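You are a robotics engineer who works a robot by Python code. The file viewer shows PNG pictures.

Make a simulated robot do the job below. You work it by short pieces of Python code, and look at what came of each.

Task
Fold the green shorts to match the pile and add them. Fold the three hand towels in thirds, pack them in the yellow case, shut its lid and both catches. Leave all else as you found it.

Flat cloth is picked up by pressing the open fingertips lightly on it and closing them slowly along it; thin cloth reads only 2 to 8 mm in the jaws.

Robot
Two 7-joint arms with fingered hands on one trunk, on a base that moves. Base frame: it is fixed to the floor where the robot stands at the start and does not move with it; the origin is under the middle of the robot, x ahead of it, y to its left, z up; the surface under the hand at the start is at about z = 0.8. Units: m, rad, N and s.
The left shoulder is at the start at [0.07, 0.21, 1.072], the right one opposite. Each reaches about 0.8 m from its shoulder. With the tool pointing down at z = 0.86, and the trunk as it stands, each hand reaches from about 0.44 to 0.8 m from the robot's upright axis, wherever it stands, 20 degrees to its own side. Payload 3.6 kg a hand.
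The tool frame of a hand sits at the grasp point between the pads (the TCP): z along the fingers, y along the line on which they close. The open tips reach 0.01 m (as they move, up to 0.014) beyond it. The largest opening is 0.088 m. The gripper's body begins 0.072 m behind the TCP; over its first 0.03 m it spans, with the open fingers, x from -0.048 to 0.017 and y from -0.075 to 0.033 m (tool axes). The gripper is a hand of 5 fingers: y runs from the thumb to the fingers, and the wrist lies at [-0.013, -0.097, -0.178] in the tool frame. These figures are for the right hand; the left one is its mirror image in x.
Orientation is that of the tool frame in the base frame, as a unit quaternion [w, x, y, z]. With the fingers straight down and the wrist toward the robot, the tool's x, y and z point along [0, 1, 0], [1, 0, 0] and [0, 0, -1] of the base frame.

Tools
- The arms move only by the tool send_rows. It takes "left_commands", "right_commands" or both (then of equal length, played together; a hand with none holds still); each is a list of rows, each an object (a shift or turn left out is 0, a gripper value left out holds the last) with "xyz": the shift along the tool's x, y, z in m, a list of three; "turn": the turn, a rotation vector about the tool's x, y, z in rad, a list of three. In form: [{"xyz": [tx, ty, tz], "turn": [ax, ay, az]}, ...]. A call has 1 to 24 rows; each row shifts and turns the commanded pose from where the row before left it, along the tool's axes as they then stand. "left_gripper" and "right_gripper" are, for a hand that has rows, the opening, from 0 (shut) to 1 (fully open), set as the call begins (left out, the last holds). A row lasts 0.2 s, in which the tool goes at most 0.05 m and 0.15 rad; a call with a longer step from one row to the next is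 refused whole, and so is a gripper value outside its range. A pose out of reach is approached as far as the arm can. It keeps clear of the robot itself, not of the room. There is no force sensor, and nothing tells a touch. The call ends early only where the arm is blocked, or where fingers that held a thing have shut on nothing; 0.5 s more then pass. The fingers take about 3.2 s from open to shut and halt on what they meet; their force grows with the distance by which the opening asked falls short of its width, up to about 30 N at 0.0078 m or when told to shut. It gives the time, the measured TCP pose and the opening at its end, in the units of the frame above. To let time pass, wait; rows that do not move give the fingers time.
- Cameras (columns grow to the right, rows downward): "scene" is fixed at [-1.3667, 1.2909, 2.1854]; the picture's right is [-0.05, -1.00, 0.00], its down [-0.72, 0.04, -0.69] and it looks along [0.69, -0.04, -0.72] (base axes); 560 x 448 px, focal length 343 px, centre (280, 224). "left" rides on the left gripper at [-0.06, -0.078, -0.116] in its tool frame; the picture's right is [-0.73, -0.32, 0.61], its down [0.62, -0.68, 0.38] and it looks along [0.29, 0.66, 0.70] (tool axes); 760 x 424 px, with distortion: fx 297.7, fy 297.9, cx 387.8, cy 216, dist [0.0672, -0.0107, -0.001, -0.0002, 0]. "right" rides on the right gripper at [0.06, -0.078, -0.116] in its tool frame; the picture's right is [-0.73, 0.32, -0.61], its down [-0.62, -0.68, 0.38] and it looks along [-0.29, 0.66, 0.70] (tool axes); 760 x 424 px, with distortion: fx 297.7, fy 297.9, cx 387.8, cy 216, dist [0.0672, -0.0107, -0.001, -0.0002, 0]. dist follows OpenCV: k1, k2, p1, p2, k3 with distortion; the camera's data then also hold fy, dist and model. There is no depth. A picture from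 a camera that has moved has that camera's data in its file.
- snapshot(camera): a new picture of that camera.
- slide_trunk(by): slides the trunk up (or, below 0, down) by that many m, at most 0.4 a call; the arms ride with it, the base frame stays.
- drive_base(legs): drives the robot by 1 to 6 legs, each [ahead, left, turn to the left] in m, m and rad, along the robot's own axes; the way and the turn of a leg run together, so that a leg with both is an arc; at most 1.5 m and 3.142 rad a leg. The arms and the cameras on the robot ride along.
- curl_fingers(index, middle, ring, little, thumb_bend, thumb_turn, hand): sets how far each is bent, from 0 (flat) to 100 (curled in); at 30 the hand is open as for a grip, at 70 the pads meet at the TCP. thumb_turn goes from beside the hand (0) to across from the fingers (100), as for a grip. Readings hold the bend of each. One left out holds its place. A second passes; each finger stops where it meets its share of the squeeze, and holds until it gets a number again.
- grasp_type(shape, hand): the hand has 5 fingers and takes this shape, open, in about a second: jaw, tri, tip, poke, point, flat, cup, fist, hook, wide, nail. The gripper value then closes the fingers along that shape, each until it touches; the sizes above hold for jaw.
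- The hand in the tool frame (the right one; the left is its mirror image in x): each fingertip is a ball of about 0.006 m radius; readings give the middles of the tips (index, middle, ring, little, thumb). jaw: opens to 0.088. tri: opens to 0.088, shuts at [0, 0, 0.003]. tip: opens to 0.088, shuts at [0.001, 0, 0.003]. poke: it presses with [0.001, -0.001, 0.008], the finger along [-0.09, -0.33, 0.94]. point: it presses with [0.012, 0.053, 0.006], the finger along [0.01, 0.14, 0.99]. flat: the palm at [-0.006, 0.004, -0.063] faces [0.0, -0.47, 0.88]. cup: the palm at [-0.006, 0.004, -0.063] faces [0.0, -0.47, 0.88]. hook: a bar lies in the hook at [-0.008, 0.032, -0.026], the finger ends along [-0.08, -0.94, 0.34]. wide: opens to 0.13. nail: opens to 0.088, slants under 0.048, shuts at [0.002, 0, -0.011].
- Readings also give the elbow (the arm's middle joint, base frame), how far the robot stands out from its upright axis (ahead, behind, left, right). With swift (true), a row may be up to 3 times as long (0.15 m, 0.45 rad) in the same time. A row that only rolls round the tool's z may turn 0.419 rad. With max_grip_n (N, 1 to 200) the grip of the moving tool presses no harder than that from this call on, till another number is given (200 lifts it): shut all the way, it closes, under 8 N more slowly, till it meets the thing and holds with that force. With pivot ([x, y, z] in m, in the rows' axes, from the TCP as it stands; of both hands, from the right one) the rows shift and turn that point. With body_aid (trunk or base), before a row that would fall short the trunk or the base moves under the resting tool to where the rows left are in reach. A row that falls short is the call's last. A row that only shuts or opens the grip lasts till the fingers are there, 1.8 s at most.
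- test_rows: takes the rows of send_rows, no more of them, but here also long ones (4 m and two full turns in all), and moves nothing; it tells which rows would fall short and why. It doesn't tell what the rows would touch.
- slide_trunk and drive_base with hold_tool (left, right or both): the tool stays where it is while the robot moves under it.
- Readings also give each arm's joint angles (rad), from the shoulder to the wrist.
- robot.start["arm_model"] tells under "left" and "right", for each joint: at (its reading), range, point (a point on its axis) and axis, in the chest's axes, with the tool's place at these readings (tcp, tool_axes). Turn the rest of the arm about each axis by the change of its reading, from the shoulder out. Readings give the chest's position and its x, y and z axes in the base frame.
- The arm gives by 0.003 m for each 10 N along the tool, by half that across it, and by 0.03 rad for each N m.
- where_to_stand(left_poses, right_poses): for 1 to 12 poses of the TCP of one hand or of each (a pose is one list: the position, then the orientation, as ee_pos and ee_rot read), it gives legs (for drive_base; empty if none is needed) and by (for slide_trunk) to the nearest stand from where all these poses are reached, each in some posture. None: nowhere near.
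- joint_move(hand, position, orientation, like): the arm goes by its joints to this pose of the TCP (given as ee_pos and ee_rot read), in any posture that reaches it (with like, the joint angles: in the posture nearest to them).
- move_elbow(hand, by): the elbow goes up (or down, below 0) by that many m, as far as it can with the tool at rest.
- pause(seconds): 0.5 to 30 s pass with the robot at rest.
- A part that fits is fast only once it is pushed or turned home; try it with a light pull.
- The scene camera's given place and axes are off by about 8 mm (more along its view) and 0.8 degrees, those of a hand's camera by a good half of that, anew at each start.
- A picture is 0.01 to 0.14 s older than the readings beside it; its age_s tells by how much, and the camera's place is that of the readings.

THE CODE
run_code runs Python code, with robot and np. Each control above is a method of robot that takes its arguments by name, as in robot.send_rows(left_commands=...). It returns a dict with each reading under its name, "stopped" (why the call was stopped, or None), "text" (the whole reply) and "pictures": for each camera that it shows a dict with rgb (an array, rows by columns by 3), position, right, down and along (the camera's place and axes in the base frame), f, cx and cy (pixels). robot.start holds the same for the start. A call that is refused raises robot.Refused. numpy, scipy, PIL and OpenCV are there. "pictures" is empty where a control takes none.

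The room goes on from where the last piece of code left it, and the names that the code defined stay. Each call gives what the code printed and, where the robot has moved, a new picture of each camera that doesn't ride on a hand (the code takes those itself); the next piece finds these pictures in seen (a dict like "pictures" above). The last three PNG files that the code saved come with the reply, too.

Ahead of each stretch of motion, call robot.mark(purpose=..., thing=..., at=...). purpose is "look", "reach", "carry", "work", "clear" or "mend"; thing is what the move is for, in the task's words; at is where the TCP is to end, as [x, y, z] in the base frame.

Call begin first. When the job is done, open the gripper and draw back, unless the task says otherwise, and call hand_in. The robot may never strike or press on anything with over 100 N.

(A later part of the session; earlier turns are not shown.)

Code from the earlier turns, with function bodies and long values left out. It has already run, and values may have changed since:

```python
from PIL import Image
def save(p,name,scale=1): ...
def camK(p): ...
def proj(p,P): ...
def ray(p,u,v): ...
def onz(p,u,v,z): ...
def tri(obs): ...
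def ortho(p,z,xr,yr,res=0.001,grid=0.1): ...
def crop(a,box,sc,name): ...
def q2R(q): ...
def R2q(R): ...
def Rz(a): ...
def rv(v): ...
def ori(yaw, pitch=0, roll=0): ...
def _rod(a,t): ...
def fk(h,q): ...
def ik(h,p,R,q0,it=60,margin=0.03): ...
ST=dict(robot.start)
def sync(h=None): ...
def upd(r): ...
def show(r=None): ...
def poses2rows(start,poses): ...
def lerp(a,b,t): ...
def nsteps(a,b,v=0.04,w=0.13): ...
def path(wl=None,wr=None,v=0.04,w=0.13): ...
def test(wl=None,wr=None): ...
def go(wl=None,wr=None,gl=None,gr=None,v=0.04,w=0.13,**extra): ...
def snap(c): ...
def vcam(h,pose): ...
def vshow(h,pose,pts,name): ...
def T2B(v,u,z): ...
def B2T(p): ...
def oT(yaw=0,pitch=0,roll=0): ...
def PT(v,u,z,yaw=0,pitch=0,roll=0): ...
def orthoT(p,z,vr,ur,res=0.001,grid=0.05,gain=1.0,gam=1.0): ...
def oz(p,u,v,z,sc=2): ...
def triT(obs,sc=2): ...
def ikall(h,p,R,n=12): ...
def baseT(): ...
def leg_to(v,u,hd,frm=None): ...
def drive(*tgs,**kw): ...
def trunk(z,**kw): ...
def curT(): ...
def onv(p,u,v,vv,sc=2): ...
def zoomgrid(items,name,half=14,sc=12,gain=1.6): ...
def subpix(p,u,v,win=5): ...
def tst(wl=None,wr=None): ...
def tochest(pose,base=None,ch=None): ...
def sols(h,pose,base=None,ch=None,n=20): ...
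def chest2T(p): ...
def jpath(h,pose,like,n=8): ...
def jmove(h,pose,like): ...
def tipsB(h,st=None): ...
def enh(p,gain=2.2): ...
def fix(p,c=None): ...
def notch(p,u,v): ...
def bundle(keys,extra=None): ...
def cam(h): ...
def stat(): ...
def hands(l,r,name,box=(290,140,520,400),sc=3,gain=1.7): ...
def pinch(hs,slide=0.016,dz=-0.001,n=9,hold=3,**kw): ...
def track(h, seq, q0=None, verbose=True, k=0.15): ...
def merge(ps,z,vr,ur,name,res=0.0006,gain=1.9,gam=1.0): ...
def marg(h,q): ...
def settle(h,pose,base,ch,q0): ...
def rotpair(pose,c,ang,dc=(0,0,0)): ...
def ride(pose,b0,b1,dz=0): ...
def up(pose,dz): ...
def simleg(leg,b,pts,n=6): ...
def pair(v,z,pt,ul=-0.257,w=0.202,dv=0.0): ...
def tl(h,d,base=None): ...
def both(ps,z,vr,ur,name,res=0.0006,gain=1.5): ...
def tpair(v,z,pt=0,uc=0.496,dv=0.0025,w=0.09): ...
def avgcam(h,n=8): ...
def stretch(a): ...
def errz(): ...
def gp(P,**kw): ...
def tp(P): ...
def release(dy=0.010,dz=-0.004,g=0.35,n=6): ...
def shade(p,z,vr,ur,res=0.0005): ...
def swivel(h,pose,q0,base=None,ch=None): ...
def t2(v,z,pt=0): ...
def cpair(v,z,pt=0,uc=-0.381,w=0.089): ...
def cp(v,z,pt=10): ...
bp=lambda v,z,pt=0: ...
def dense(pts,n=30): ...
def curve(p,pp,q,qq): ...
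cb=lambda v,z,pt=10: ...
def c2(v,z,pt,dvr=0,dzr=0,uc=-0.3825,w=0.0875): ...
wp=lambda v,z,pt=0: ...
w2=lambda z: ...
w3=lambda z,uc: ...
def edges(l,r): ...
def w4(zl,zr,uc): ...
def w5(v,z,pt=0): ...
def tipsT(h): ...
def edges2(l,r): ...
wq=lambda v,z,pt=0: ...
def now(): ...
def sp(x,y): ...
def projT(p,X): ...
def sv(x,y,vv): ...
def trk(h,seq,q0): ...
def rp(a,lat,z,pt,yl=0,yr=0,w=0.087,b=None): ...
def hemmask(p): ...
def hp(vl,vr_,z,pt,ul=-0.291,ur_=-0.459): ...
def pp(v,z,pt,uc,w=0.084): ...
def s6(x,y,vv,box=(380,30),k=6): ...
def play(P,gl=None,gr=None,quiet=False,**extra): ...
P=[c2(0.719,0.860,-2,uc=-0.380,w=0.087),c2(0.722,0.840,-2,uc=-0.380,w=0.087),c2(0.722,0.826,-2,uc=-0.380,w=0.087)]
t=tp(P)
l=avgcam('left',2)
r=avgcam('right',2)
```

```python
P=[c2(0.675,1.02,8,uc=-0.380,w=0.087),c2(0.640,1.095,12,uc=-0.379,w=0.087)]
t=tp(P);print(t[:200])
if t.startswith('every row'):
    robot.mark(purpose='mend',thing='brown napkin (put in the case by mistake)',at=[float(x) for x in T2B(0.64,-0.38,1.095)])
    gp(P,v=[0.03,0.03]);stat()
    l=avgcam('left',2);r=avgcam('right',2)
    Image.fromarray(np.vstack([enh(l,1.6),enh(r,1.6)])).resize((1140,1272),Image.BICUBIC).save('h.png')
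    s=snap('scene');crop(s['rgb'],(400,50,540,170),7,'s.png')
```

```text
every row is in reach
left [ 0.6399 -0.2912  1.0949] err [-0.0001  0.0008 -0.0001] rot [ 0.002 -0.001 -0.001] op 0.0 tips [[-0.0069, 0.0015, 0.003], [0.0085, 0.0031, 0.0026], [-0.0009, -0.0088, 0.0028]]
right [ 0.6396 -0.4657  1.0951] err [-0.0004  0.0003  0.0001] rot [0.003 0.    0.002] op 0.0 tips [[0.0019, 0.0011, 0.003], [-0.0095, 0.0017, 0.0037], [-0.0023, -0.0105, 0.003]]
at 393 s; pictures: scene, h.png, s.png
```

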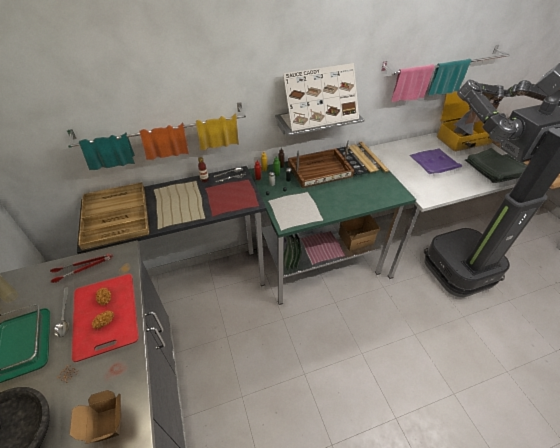

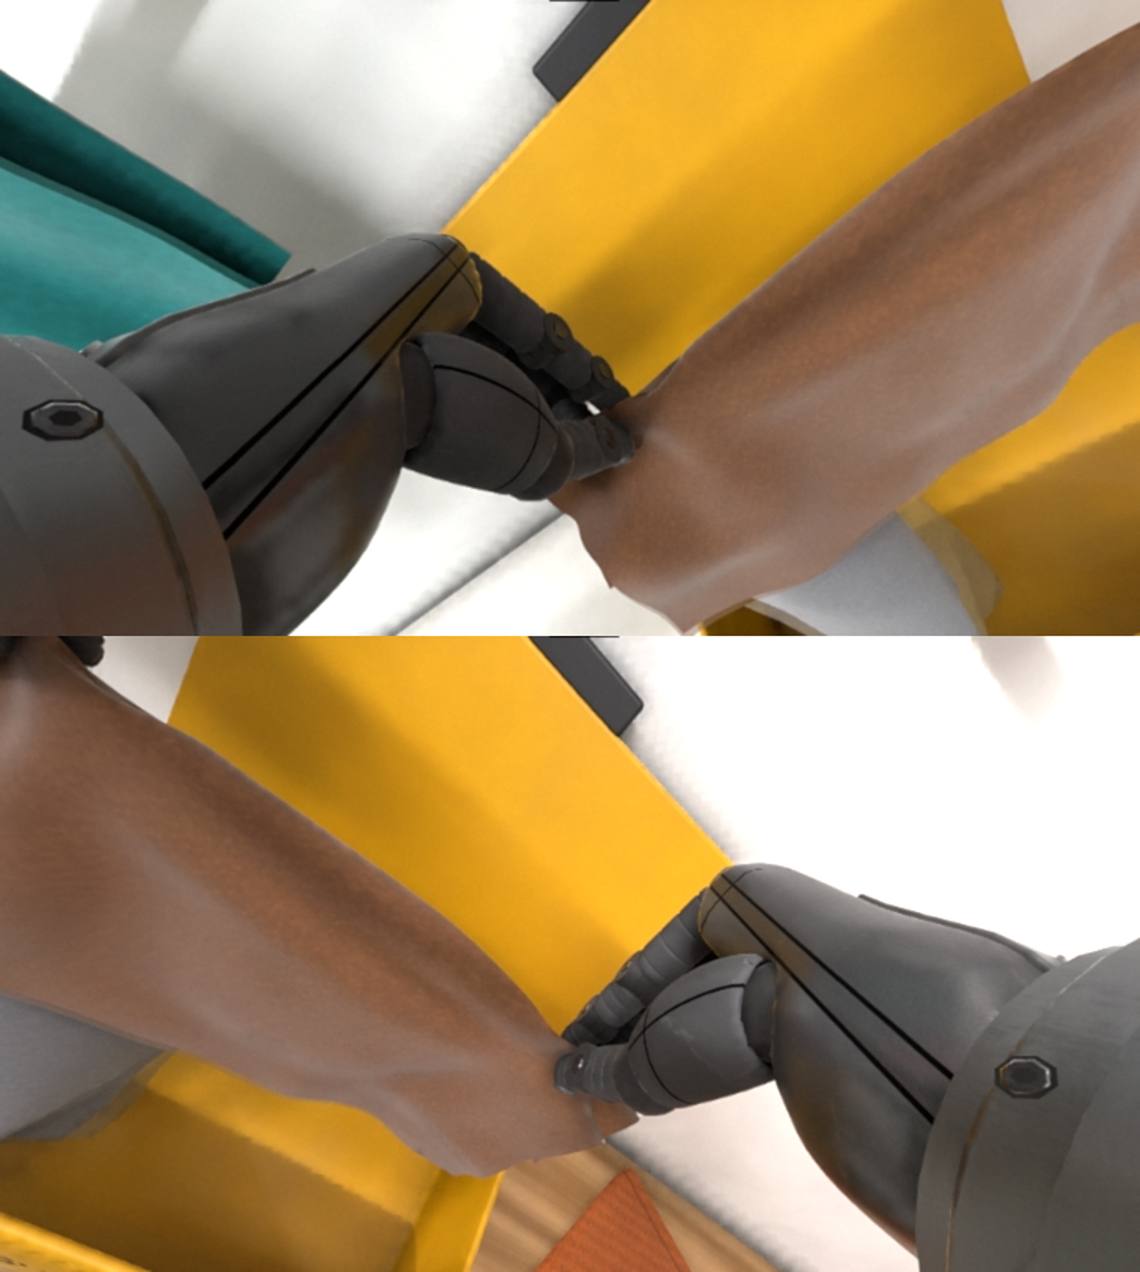

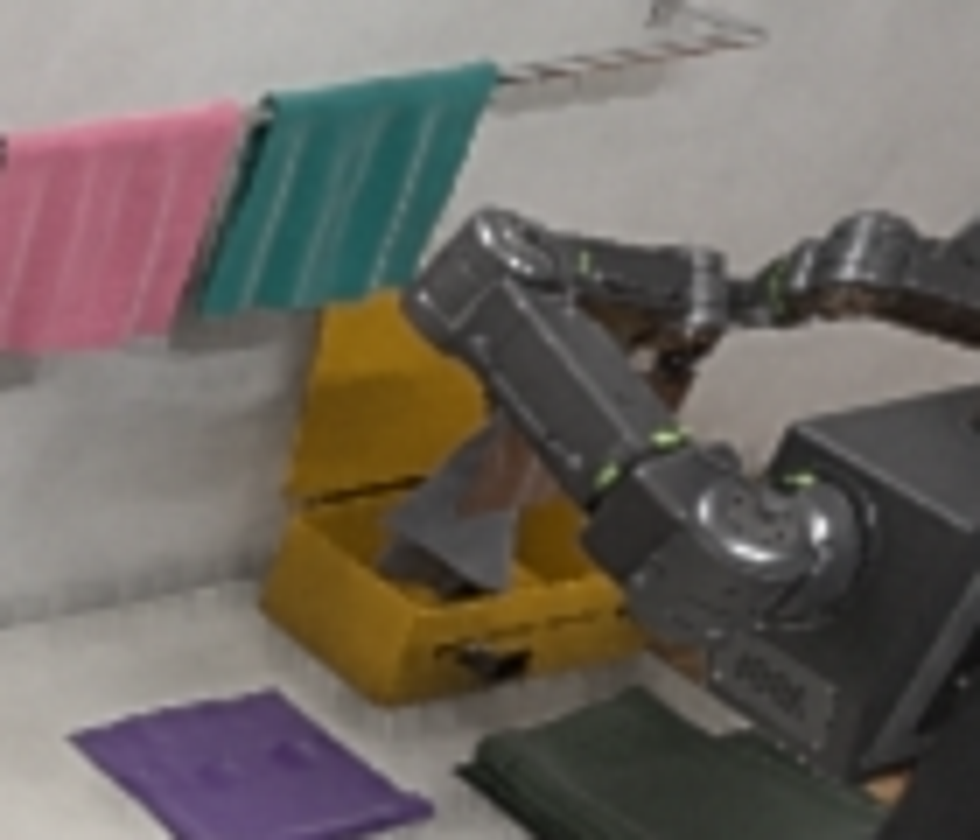

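```python
for P in ([c2(0.635,1.17,24,uc=-0.379,w=0.087),c2(0.625,1.245,38,uc=-0.379,w=0.087)],):
    t=tp(P);print(t[:400])
if t.startswith('every row'):
    robot.mark(purpose='mend',thing='brown and grey napkins (put in the case by mistake)',at=[float(x) for x in T2B(0.625,-0.38,1.245)])
    gp(P,v=[0.025,0.025]);stat()
    l=avgcam('left',2);r=avgcam('right',2)
    Image.fromarray(np.vstack([enh(l,1.6),enh(r,1.6)])).resize((1140,1272),Image.BICUBIC).save('h.png')
    ss=[snap('scene') for i in range(4)];a=np.mean([x['rgb'].astype(float) for x in ss],0).astype(np.uint8);crop(a,(400,40,540,160),7,'s.png')
```

```text
every row is in reach
left [ 0.6249 -0.2911  1.2444] err [-0.0001  0.0009 -0.0006] rot [ 0.002 -0.002  0.001] op 0.0 tips [[-0.0069, 0.0015, 0.003], [0.0085, 0.0031, 0.0026], [-0.0009, -0.0088, 0.0028]]
right [ 0.6248 -0.4659  1.2452] err [-0.0002  0.0001  0.0002] rot [ 0.002 -0.002  0.001] op 0.0 tips [[0.0019, 0.0011, 0.003], [-0.0092, 0.0005, 0.0045], [-0.0023, -0.0105, 0.003]]
at 397 s; pictures: scene, h.png, s.png
```

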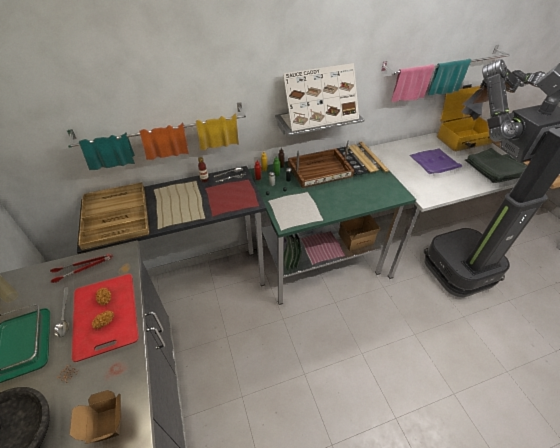

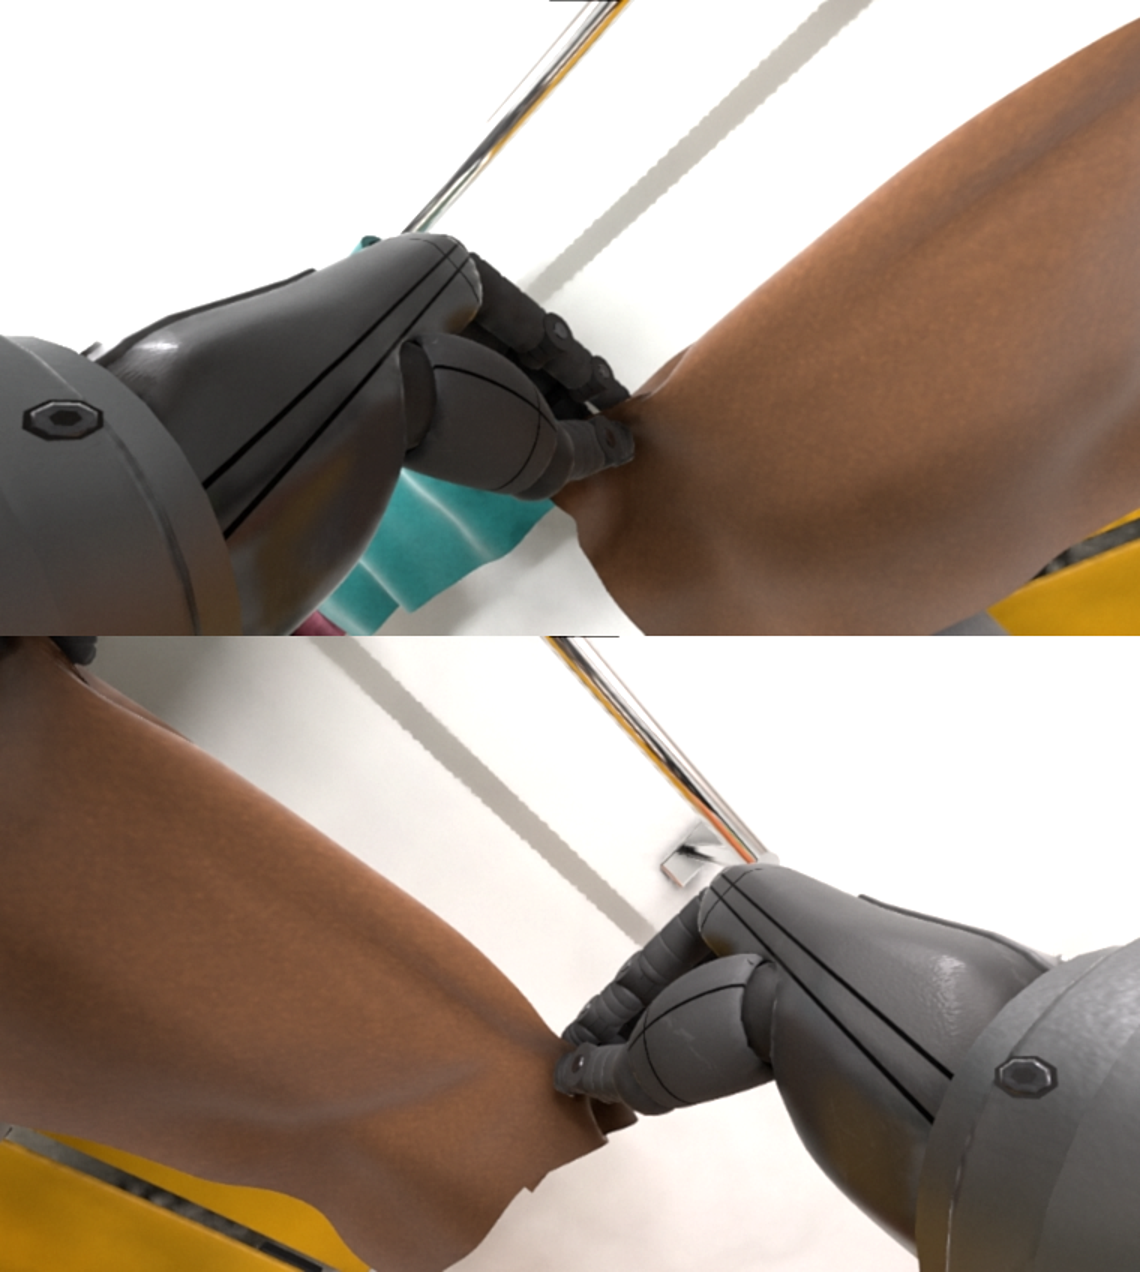

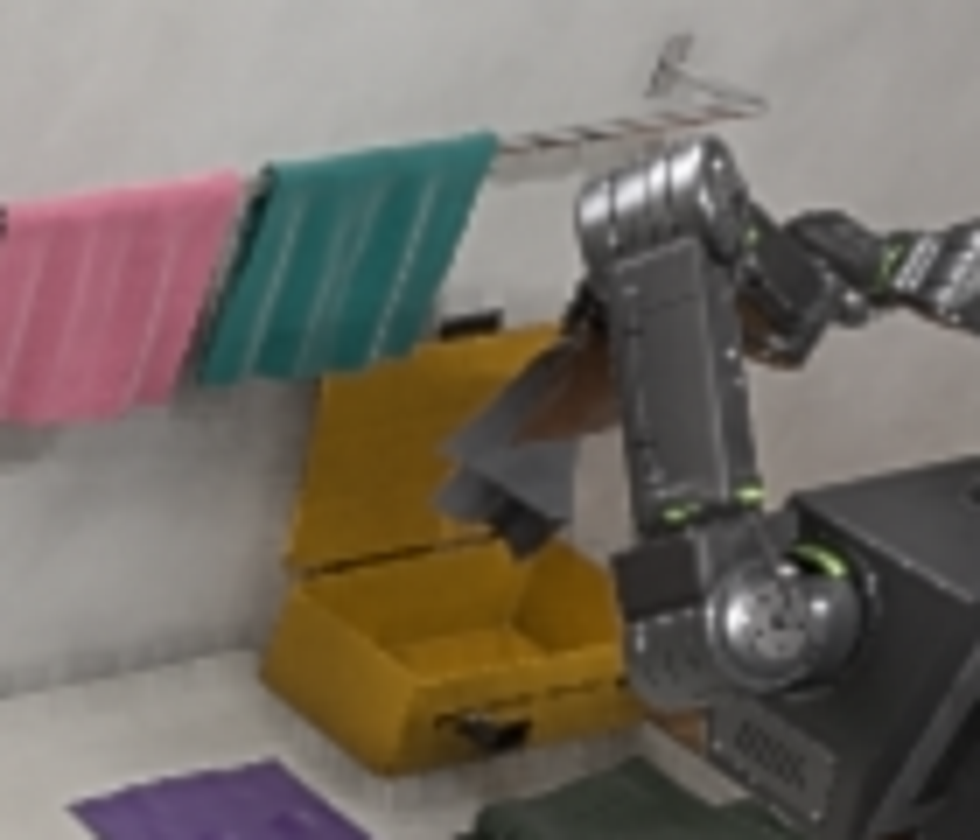

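```python
s=snap('scene')
for px in[(520,555),(570,500),(440,500),(440,445),(510,442),(560,340)]:
    print(px,[onv(s,400+px[0]/7,40+px[1]/7,vv,sc=1) for vv in(0.58,0.63,0.68)])
robot.mark(purpose='mend',thing='brown and grey napkins back to the green table',at=[float(x) for x in T2B(0.355,0.66,1.245)])
drive((-0.13,-0.05,0),(-0.18,0.82,0));stat()
ss=[snap('scene') for i in range(4)];a=np.mean([x['rgb'].astype(float) for x in ss],0).astype(np.uint8);crop(a,(260,90,440,250),6,'s.png')
l=avgcam('left',2);r=avgcam('right',2)
Image.fromarray(np.vstack([enh(l,1.6),enh(r,1.6)])).resize((1140,1272),Image.BICUBIC).save('h.png')
```

```text
(520, 555) [array([ 0.58 , -0.263,  1.019]), array([ 0.63 , -0.323,  0.981]), array([ 0.68 , -0.384,  0.944])]
(570, 500) [array([ 0.58 , -0.294,  1.07 ]), array([ 0.63 , -0.356,  1.034]), array([ 0.68 , -0.417,  0.998])]
(440, 500) [array([ 0.58 , -0.136,  1.097]), array([ 0.63 , -0.193,  1.061]), array([ 0.68 , -0.249,  1.026])]
(440, 445) [array([ 0.58 , -0.11 ,  1.154]), array([ 0.63 , -0.165,  1.121]), array([ 0.68 , -0.22 ,  1.087])]
(510, 442) [array([ 0.58 , -0.19 ,  1.144]), array([ 0.63 , -0.248,  1.11 ]), array([ 0.68 , -0.306,  1.077])]
(560, 340) [array([ 0.58 , -0.197,  1.237]), array([ 0.63 , -0.255,  1.206]), array([ 0.68 , -0.313,  1.176])]
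legs [[-0.22   0.166 -0.006]
 [-0.05   0.87   0.   ]] now [-0.1798  0.8317  0.1417] None
left [0.3558 0.7469 1.245 ] err [0. 0. 0.] rot [0. 0. 0.] op 0.0 tips [[-0.0069, 0.0015, 0.003], [0.0085, 0.0031, 0.0026], [-0.0009, -0.0088, 0.0028]]
right [0.3549 0.5721 1.2455] err [0. 0. 0.] rot [0. 0. 0.] op 0.0 tips [[0.0019, 0.0011, 0.003], [-0.0092, 0.0005, 0.0045], [-0.0023, -0.0105, 0.003]]
at 409 s; pictures: scene, s.png, h.png
```

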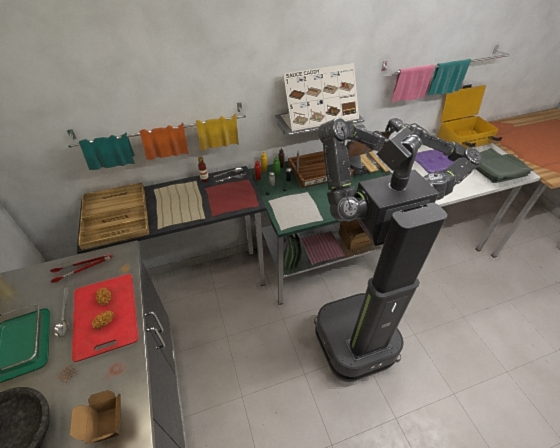

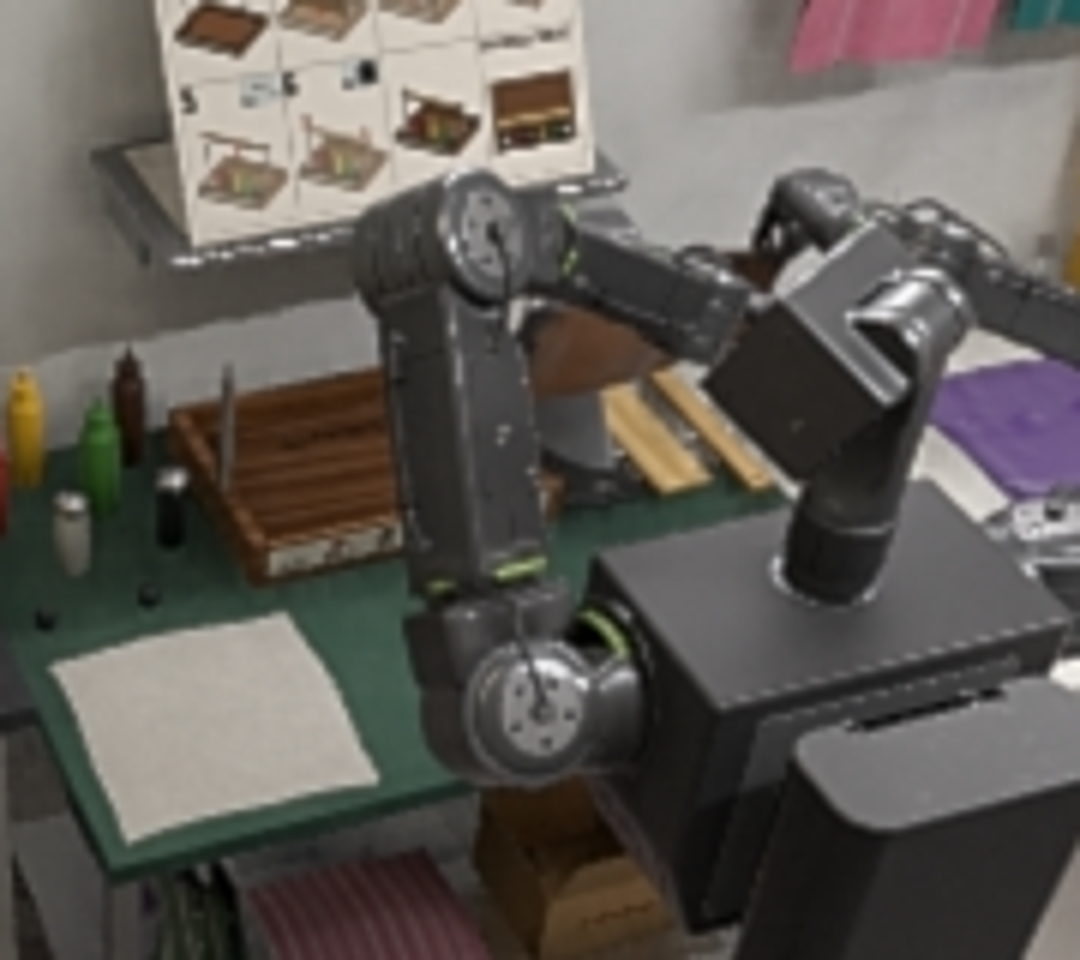

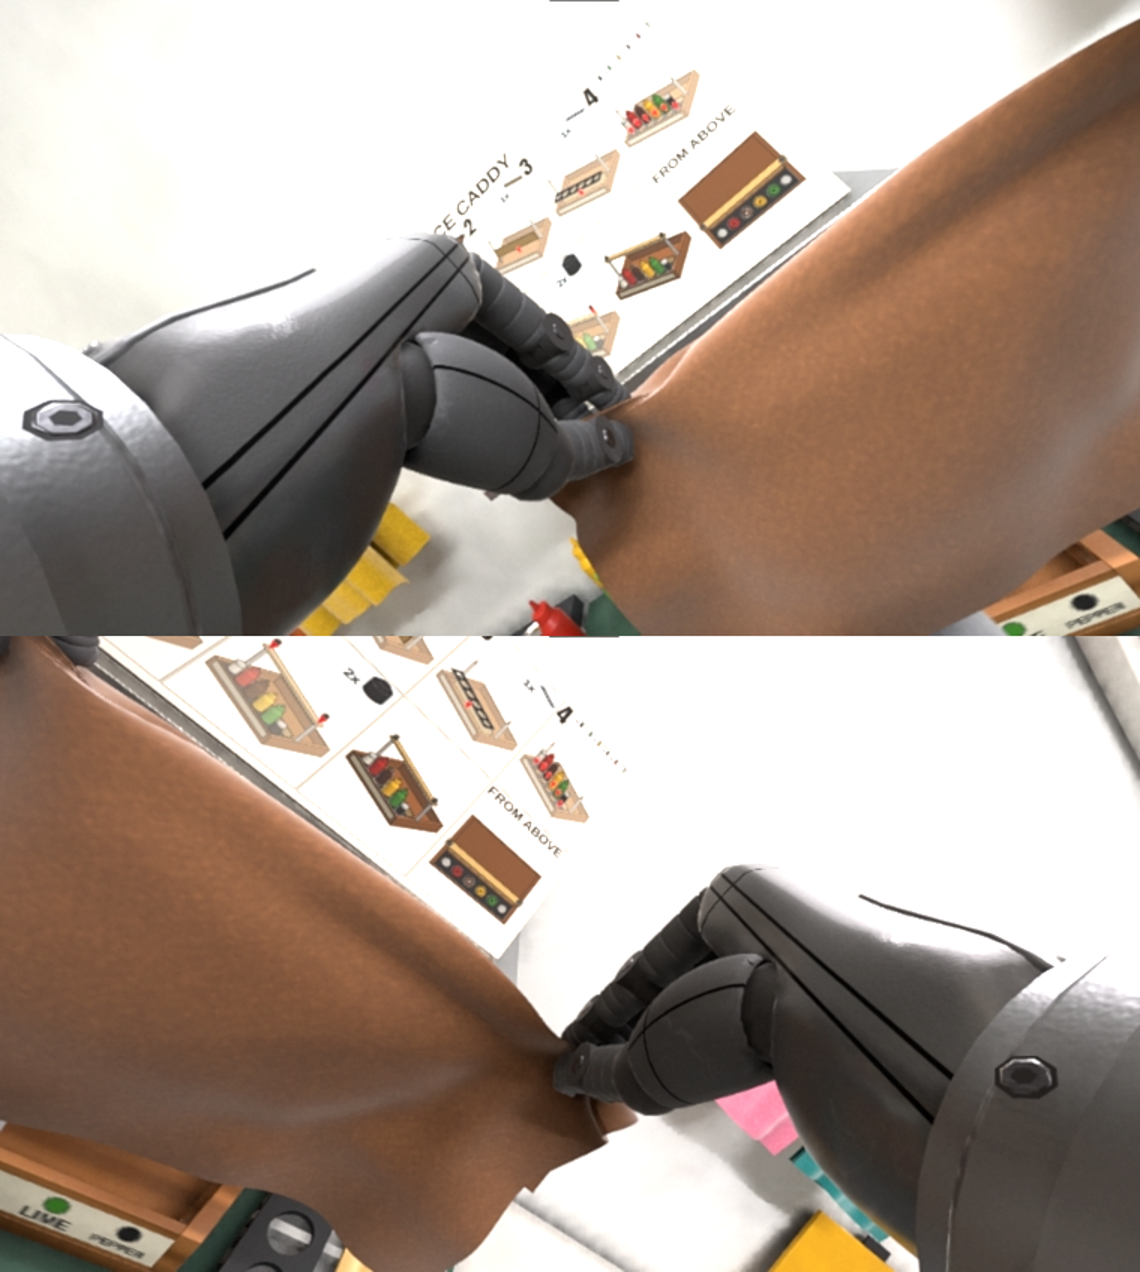

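```python
def g2(v,z,pt,uc,w=0.087): return PT(v,uc+w,z,0,pt),PT(v,uc-w,z,0,pt)
for P in ([g2(0.43,1.14,30,0.65),g2(0.435,1.085,25,0.65),g2(0.335,0.94,15,0.77),g2(0.262,0.848,12,0.785)],
          [g2(0.43,1.14,30,0.65),g2(0.435,1.085,25,0.65),g2(0.335,0.94,15,0.77),g2(0.262,0.848,22,0.785)],
          [g2(0.43,1.14,30,0.65),g2(0.435,1.085,25,0.65),g2(0.335,0.94,15,0.77),g2(0.262,0.848,2,0.785)]):
    print(tp(P)[:600]);print()
print(ST['left_elbow'] if 'left_elbow' in ST else [k for k in ST])
```

```text
every row is in reach

left hand would fall short: row 4 (row 4: joint 3, 6 at its end (1 is at the shoulder); short by 0.036 m and 0.035 rad; another posture of the arm reaches the last pose; with body_aid the robot looks for a place from which the rows are in reach)

every row is in reach

[-0.167, 1.009, 1.459]
at 414 s; pictures: scene
```

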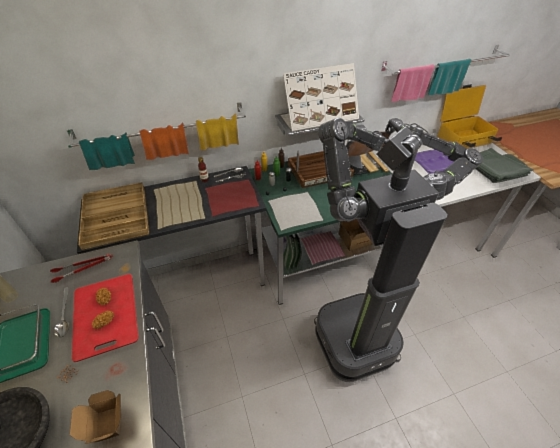

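```python
P=[g2(0.43,1.14,32,0.65),g2(0.435,1.085,30,0.65),g2(0.355,0.955,26,0.765),g2(0.312,0.895,19,0.782),g2(0.262,0.850,12,0.785)]
t=tp(P);print(t[:300])
if t.startswith('every row'):
    robot.mark(purpose='mend',thing='brown and grey napkins back to the green table',at=[float(x) for x in T2B(0.262,0.785,0.85)])
    gp(P,v=[0.04,0.03,0.025,0.02,0.016]);stat()
    l=avgcam('left',2);r=avgcam('right',2)
    Image.fromarray(np.vstack([enh(l,1.6),enh(r,1.6)])).resize((1140,1272),Image.BICUBIC).save('h.png')
    both([l,r],0.83,(0.2,0.56),(0.55,1.0),'o.png',res=0.0007,gain=1.6)
```

```text
every row is in reach
left [0.2622 0.8718 0.8496] err [ 0.0002 -0.0002 -0.0004] rot [ 0.001 -0.003 -0.001] op 0.0 tips [[-0.0069, 0.0015, 0.003], [0.0085, 0.0031, 0.0026], [-0.0002, -0.0091, 0.0029]]
right [0.2627 0.6982 0.8499] err [ 0.0007  0.0002 -0.0001] rot [0.002 0.002 0.003] op 0.0 tips [[0.0019, 0.0011, 0.003], [-0.0092, 0.0005, 0.0045], [-0.0023, -0.0105, 0.003]]
at 426 s; pictures: scene, h.png, o.png
```

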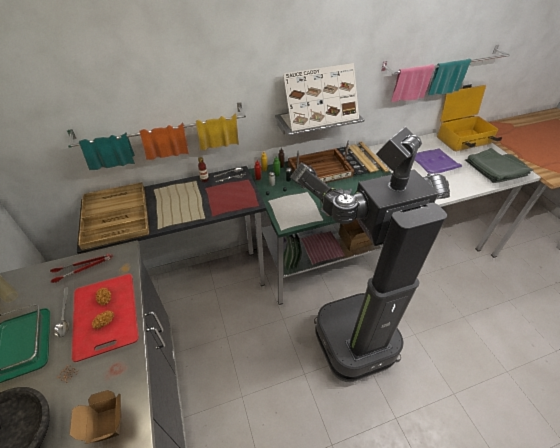

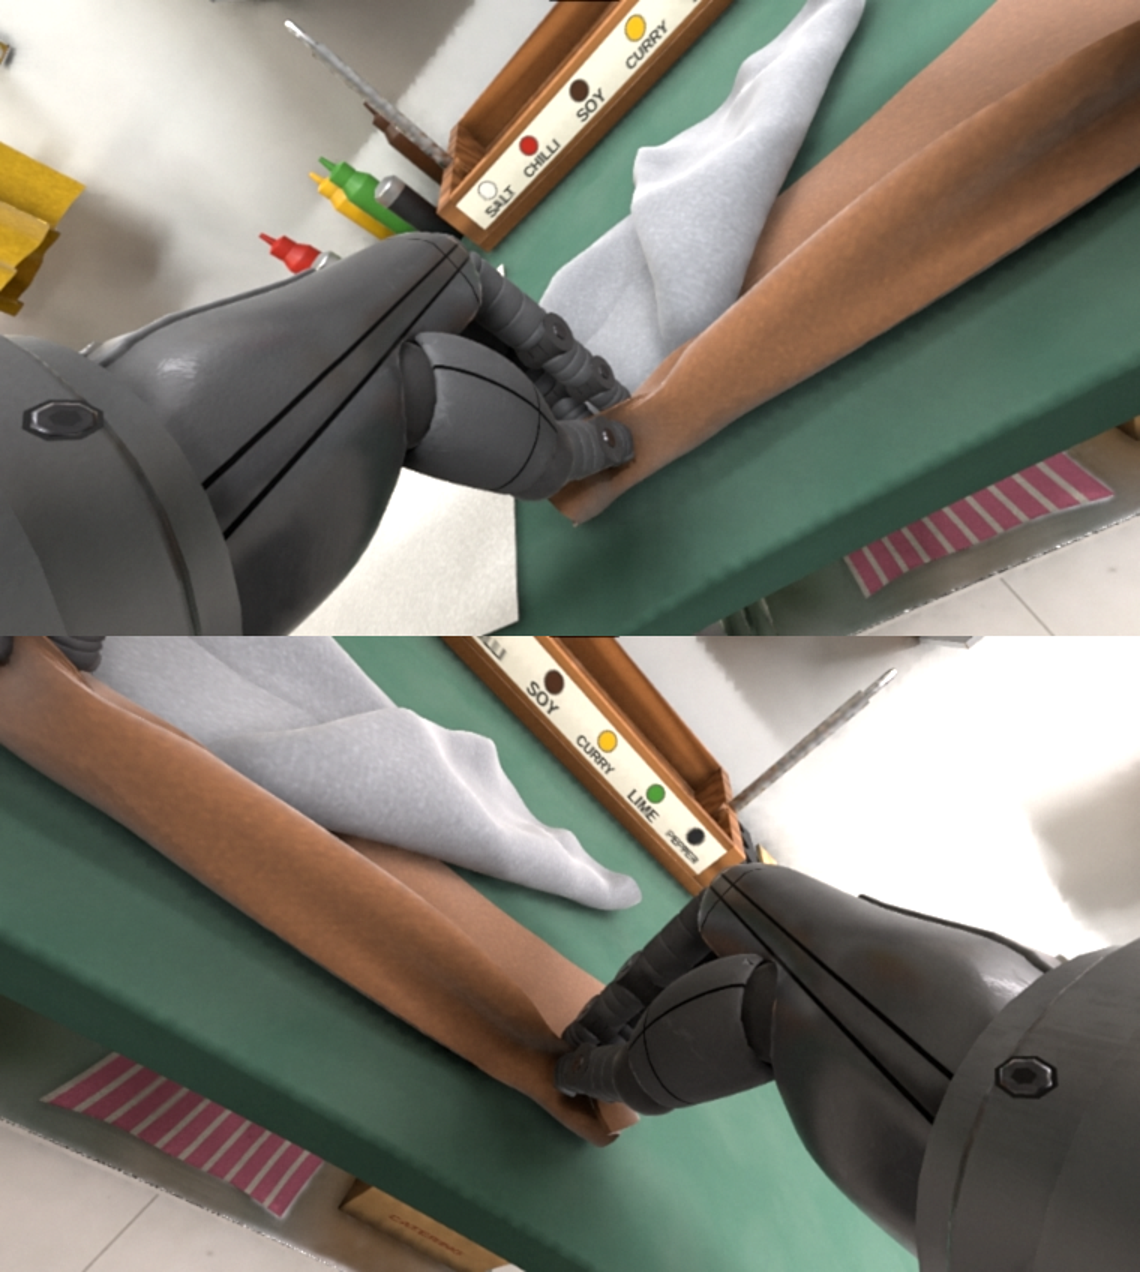

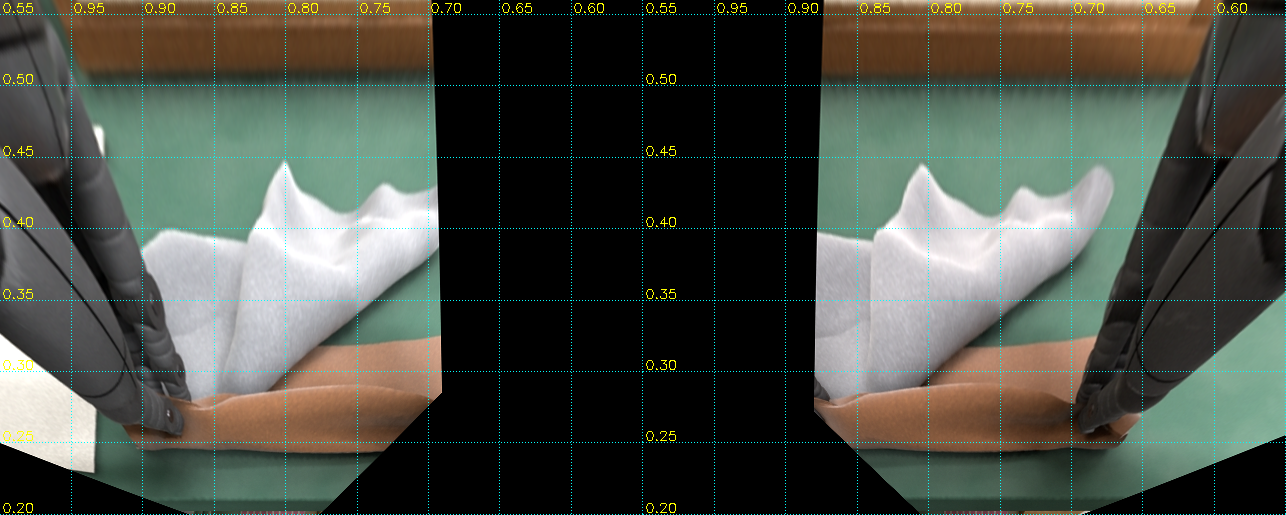

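```python
robot.mark(purpose='clear',thing='brown and grey napkins',at=[float(x) for x in T2B(0.36,0.785,0.98)])
P=[g2(0.252,0.846,10,0.785),g2(0.250,0.848,10,0.785)]
print(tp(P+[g2(0.25,0.90,8,0.785),g2(0.37,0.99,-8,0.785,w=0.10)])[:300])
gp(P,v=[0.003,0.001],gl=0.45,gr=0.45)
gp([g2(0.25,0.90,8,0.785),g2(0.37,0.99,-8,0.785,w=0.10)],v=[0.018,0.035]);stat()
l=avgcam('left',3);r=avgcam('right',3)
Image.fromarray(np.vstack([enh(l,1.3),enh(r,1.3)])).resize((1140,1272),Image.BICUBIC).save('h.png')
both([l,r],0.828,(0.2,0.54),(0.6,1.0),'o.png',res=0.0006,gain=1.3)
```

```text
every row is in reach
left [0.3712 0.8846 0.9903] err [ 0.0012 -0.0004  0.0003] rot [-0.001 -0.003 -0.002] op 0.0378 tips [[-0.0055, 0.0256, 0.0031], [0.0089, 0.0263, 0.0033], [0.0002, -0.0262, 0.0027]]
right [0.3707 0.6854 0.9896] err [ 0.0007  0.0004 -0.0004] rot [-0.003  0.001 -0.003] op 0.039 tips [[0.0052, 0.0254, 0.004], [-0.0095, 0.0262, 0.0038], [-0.0001, -0.0279, 0.0017]]
at 431 s; pictures: scene, h.png, o.png
```

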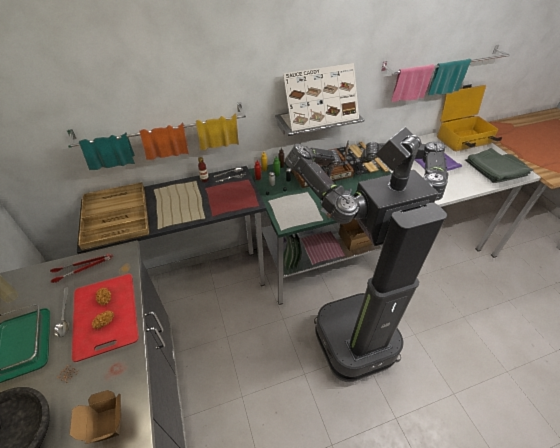

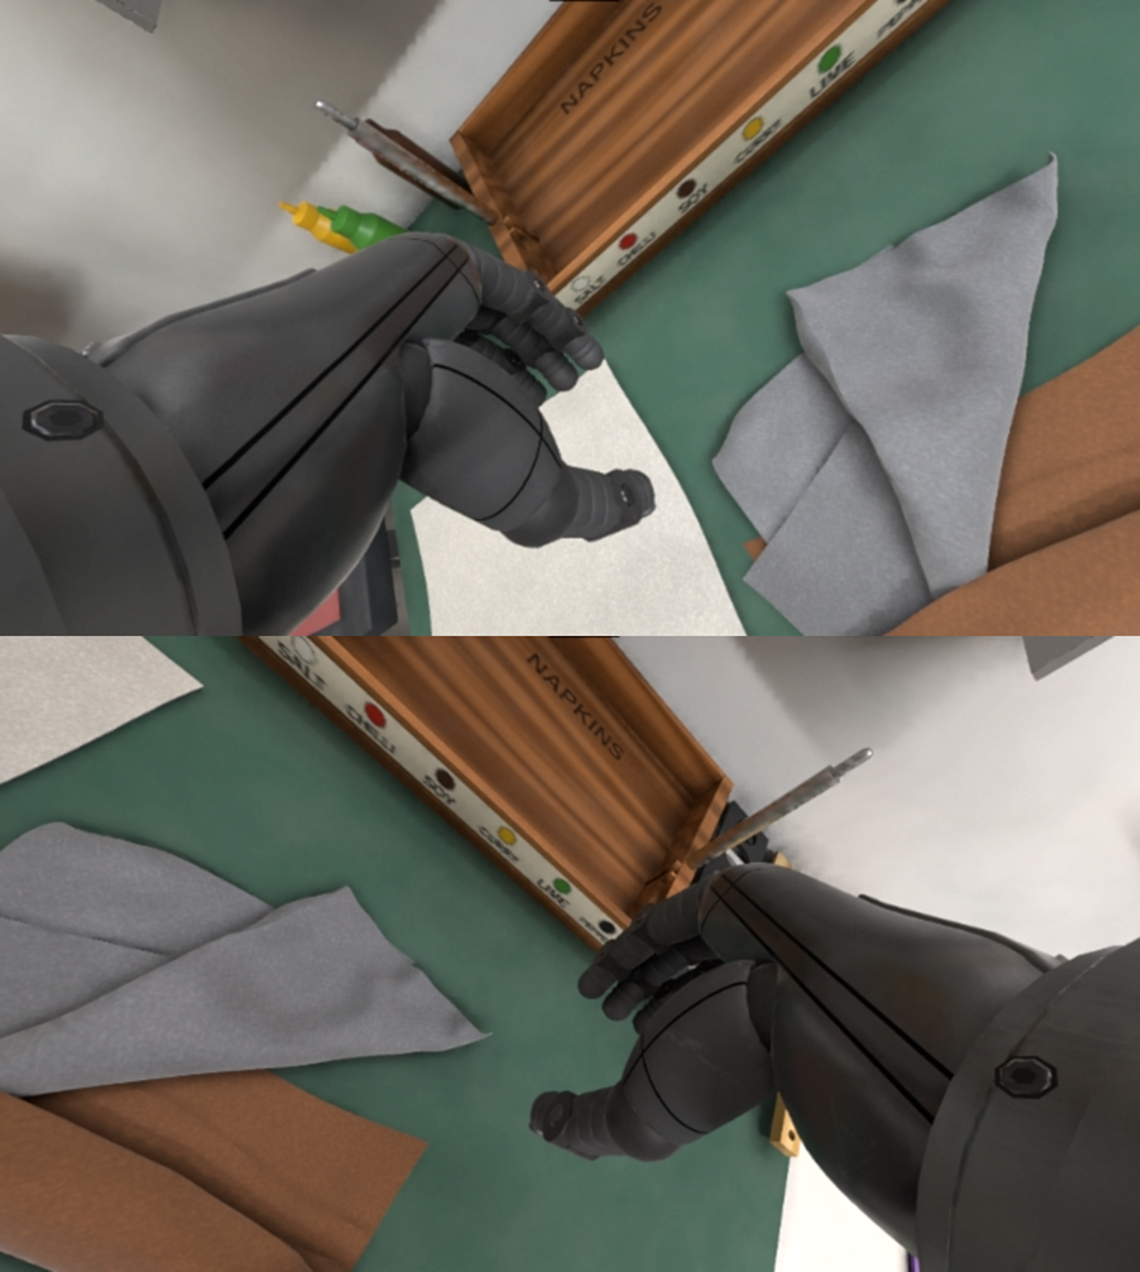

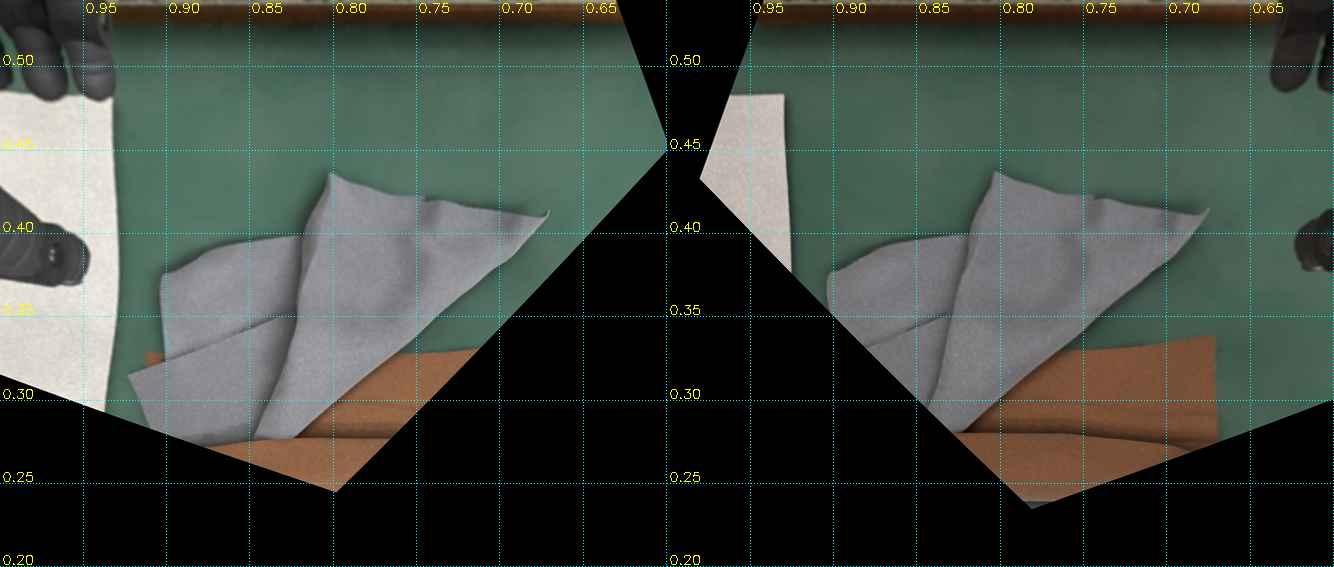

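```python
def q2(vl,ul,vr,ur,z,pt,dzr=0,yl=0,yr=0): return PT(vl,ul,z,yl,pt),PT(vr,ur,z+dzr,yr,pt)
P=[q2(0.372,0.864,0.398,0.698,0.87,-2),q2(0.372,0.864,0.398,0.698,0.842,-1),q2(0.372,0.864,0.398,0.698,0.8305,-1)]
t=tp(P);print(t[:300])
if t.startswith('every row'):
    robot.mark(purpose='mend',thing='grey napkin (to lay it flat in its place)',at=[float(x) for x in T2B(0.385,0.78,0.83)])
    gp(P,v=[0.03,0.014,0.005],gl=0.38,gr=0.45);stat()
    for h in('left','right'):print(np.round(tipsT(h),4))
    l=avgcam('left',2);r=avgcam('right',2);hands(l,r,'h.png',box=(250,120,560,400),sc=2,gain=1.6)
```

```text
every row is in reach
left [0.3723 0.8634 0.8306] err [ 0.0003 -0.0006  0.0001] rot [-0.    -0.001 -0.   ] op 0.0326 tips [[-0.0047, 0.0219, 0.0031], [0.009, 0.0232, 0.002], [-0.0007, -0.0233, 0.0025]]
right [0.3993 0.6982 0.8306] err [0.0013 0.0002 0.0001] rot [-0.001 -0.002 -0.003] op 0.039 tips [[0.0049, 0.0258, 0.0025], [-0.0095, 0.0262, 0.0038], [-0.0001, -0.0279, 0.0017]]
[[0.3941 0.8587 0.8211]
 [0.3954 0.8724 0.8222]
 [0.3947 0.8867 0.825 ]
 [0.3973 0.8993 0.834 ]
 [0.3489 0.8627 0.8225]]
[[0.425  0.7032 0.8217]
 [0.4255 0.6888 0.8204]
 [0.4256 0.6761 0.8242]
 [0.4277 0.6624 0.8341]
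 [0.3714 0.698  0.8233]]
at 433 s; pictures: scene, h.png
```

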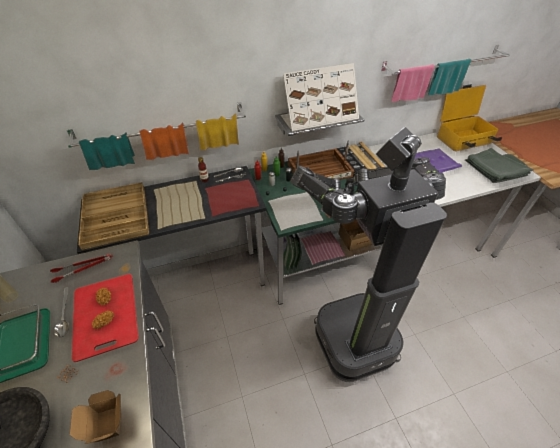

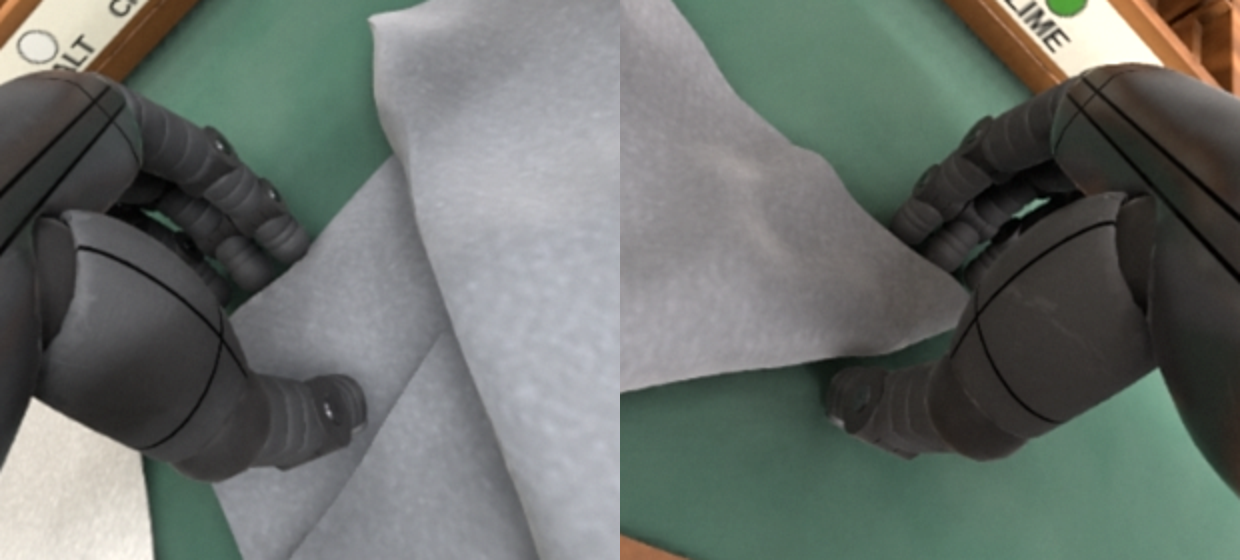

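```python
gp([q2(0.372,0.864,0.398,0.698,0.8283,-1)],v=0.003);stat()
pinch(['left','right'],slide=0,dz=0.0003,n=9,hold=3,max_grip_n=10);stat()
l=avgcam('left',2);r=avgcam('right',2);hands(l,r,'h.png',box=(250,120,560,400),sc=2,gain=1.6)
```

```text
left [0.3724 0.8633 0.8303] err [ 0.0004 -0.0007  0.002 ] rot [-0.003 -0.004 -0.   ] op 0.0326 tips [[-0.0047, 0.0219, 0.0031], [0.009, 0.0232, 0.002], [-0.0007, -0.0233, 0.0025]]
right [0.3993 0.698  0.8303] err [ 0.0013 -0.      0.002 ] rot [-0.004 -0.003 -0.003] op 0.0397 tips [[0.0049, 0.0258, 0.0025], [-0.0095, 0.0262, 0.0038], [-0.0001, -0.0279, 0.0017]]
left [0.3739 0.8633 0.8315] err [ 0.0019 -0.0007  0.0029] rot [-0.006 -0.001 -0.   ] op 0.0 tips [[-0.0043, 0.003, 0.0036], [0.0089, 0.0023, 0.0058], [0.0002, -0.0058, 0.004]]
right [0.3998 0.6977 0.8311] err [ 0.0018 -0.0003  0.0025] rot [-0.006 -0.001 -0.002] op 0.0 tips [[0.007, 0.0074, 0.0042], [-0.0071, 0.0007, 0.0031], [0.0018, -0.0021, 0.0029]]
at 439 s; pictures: scene, h.png
```

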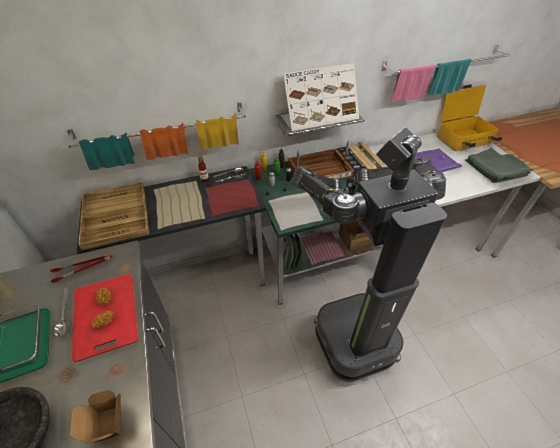

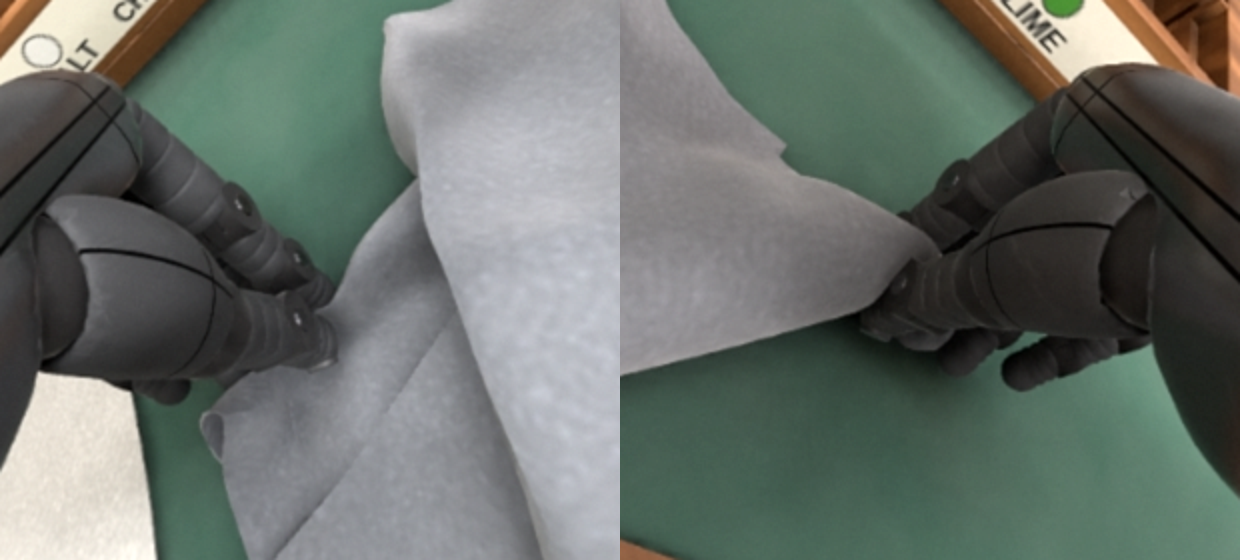

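```python
gp([q2(0.374,0.864,0.396,0.698,0.845,0),q2(0.378,0.866,0.388,0.696,0.90,4)],v=[0.008,0.018]);stat()
l=avgcam('left',2);r=avgcam('right',2)
Image.fromarray(np.vstack([enh(l,1.3),enh(r,1.3)])).resize((1140,1272),Image.BICUBIC).save('h.png')
```

```text
left [0.3789 0.8652 0.8999] err [ 0.0009 -0.0008 -0.0001] rot [-0.002  0.002 -0.   ] op 0.0 tips [[-0.0043, 0.003, 0.0036], [0.0089, 0.0023, 0.0058], [0.0002, -0.0058, 0.004]]
right [0.3891 0.6963 0.8998] err [ 0.0011  0.0003 -0.0002] rot [ 0.001  0.002 -0.002] op 0.0 tips [[0.0061, 0.0086, 0.0046], [-0.0077, 0.0017, 0.0052], [0.0018, -0.0021, 0.0029]]
at 441 s; pictures: scene, h.png
```

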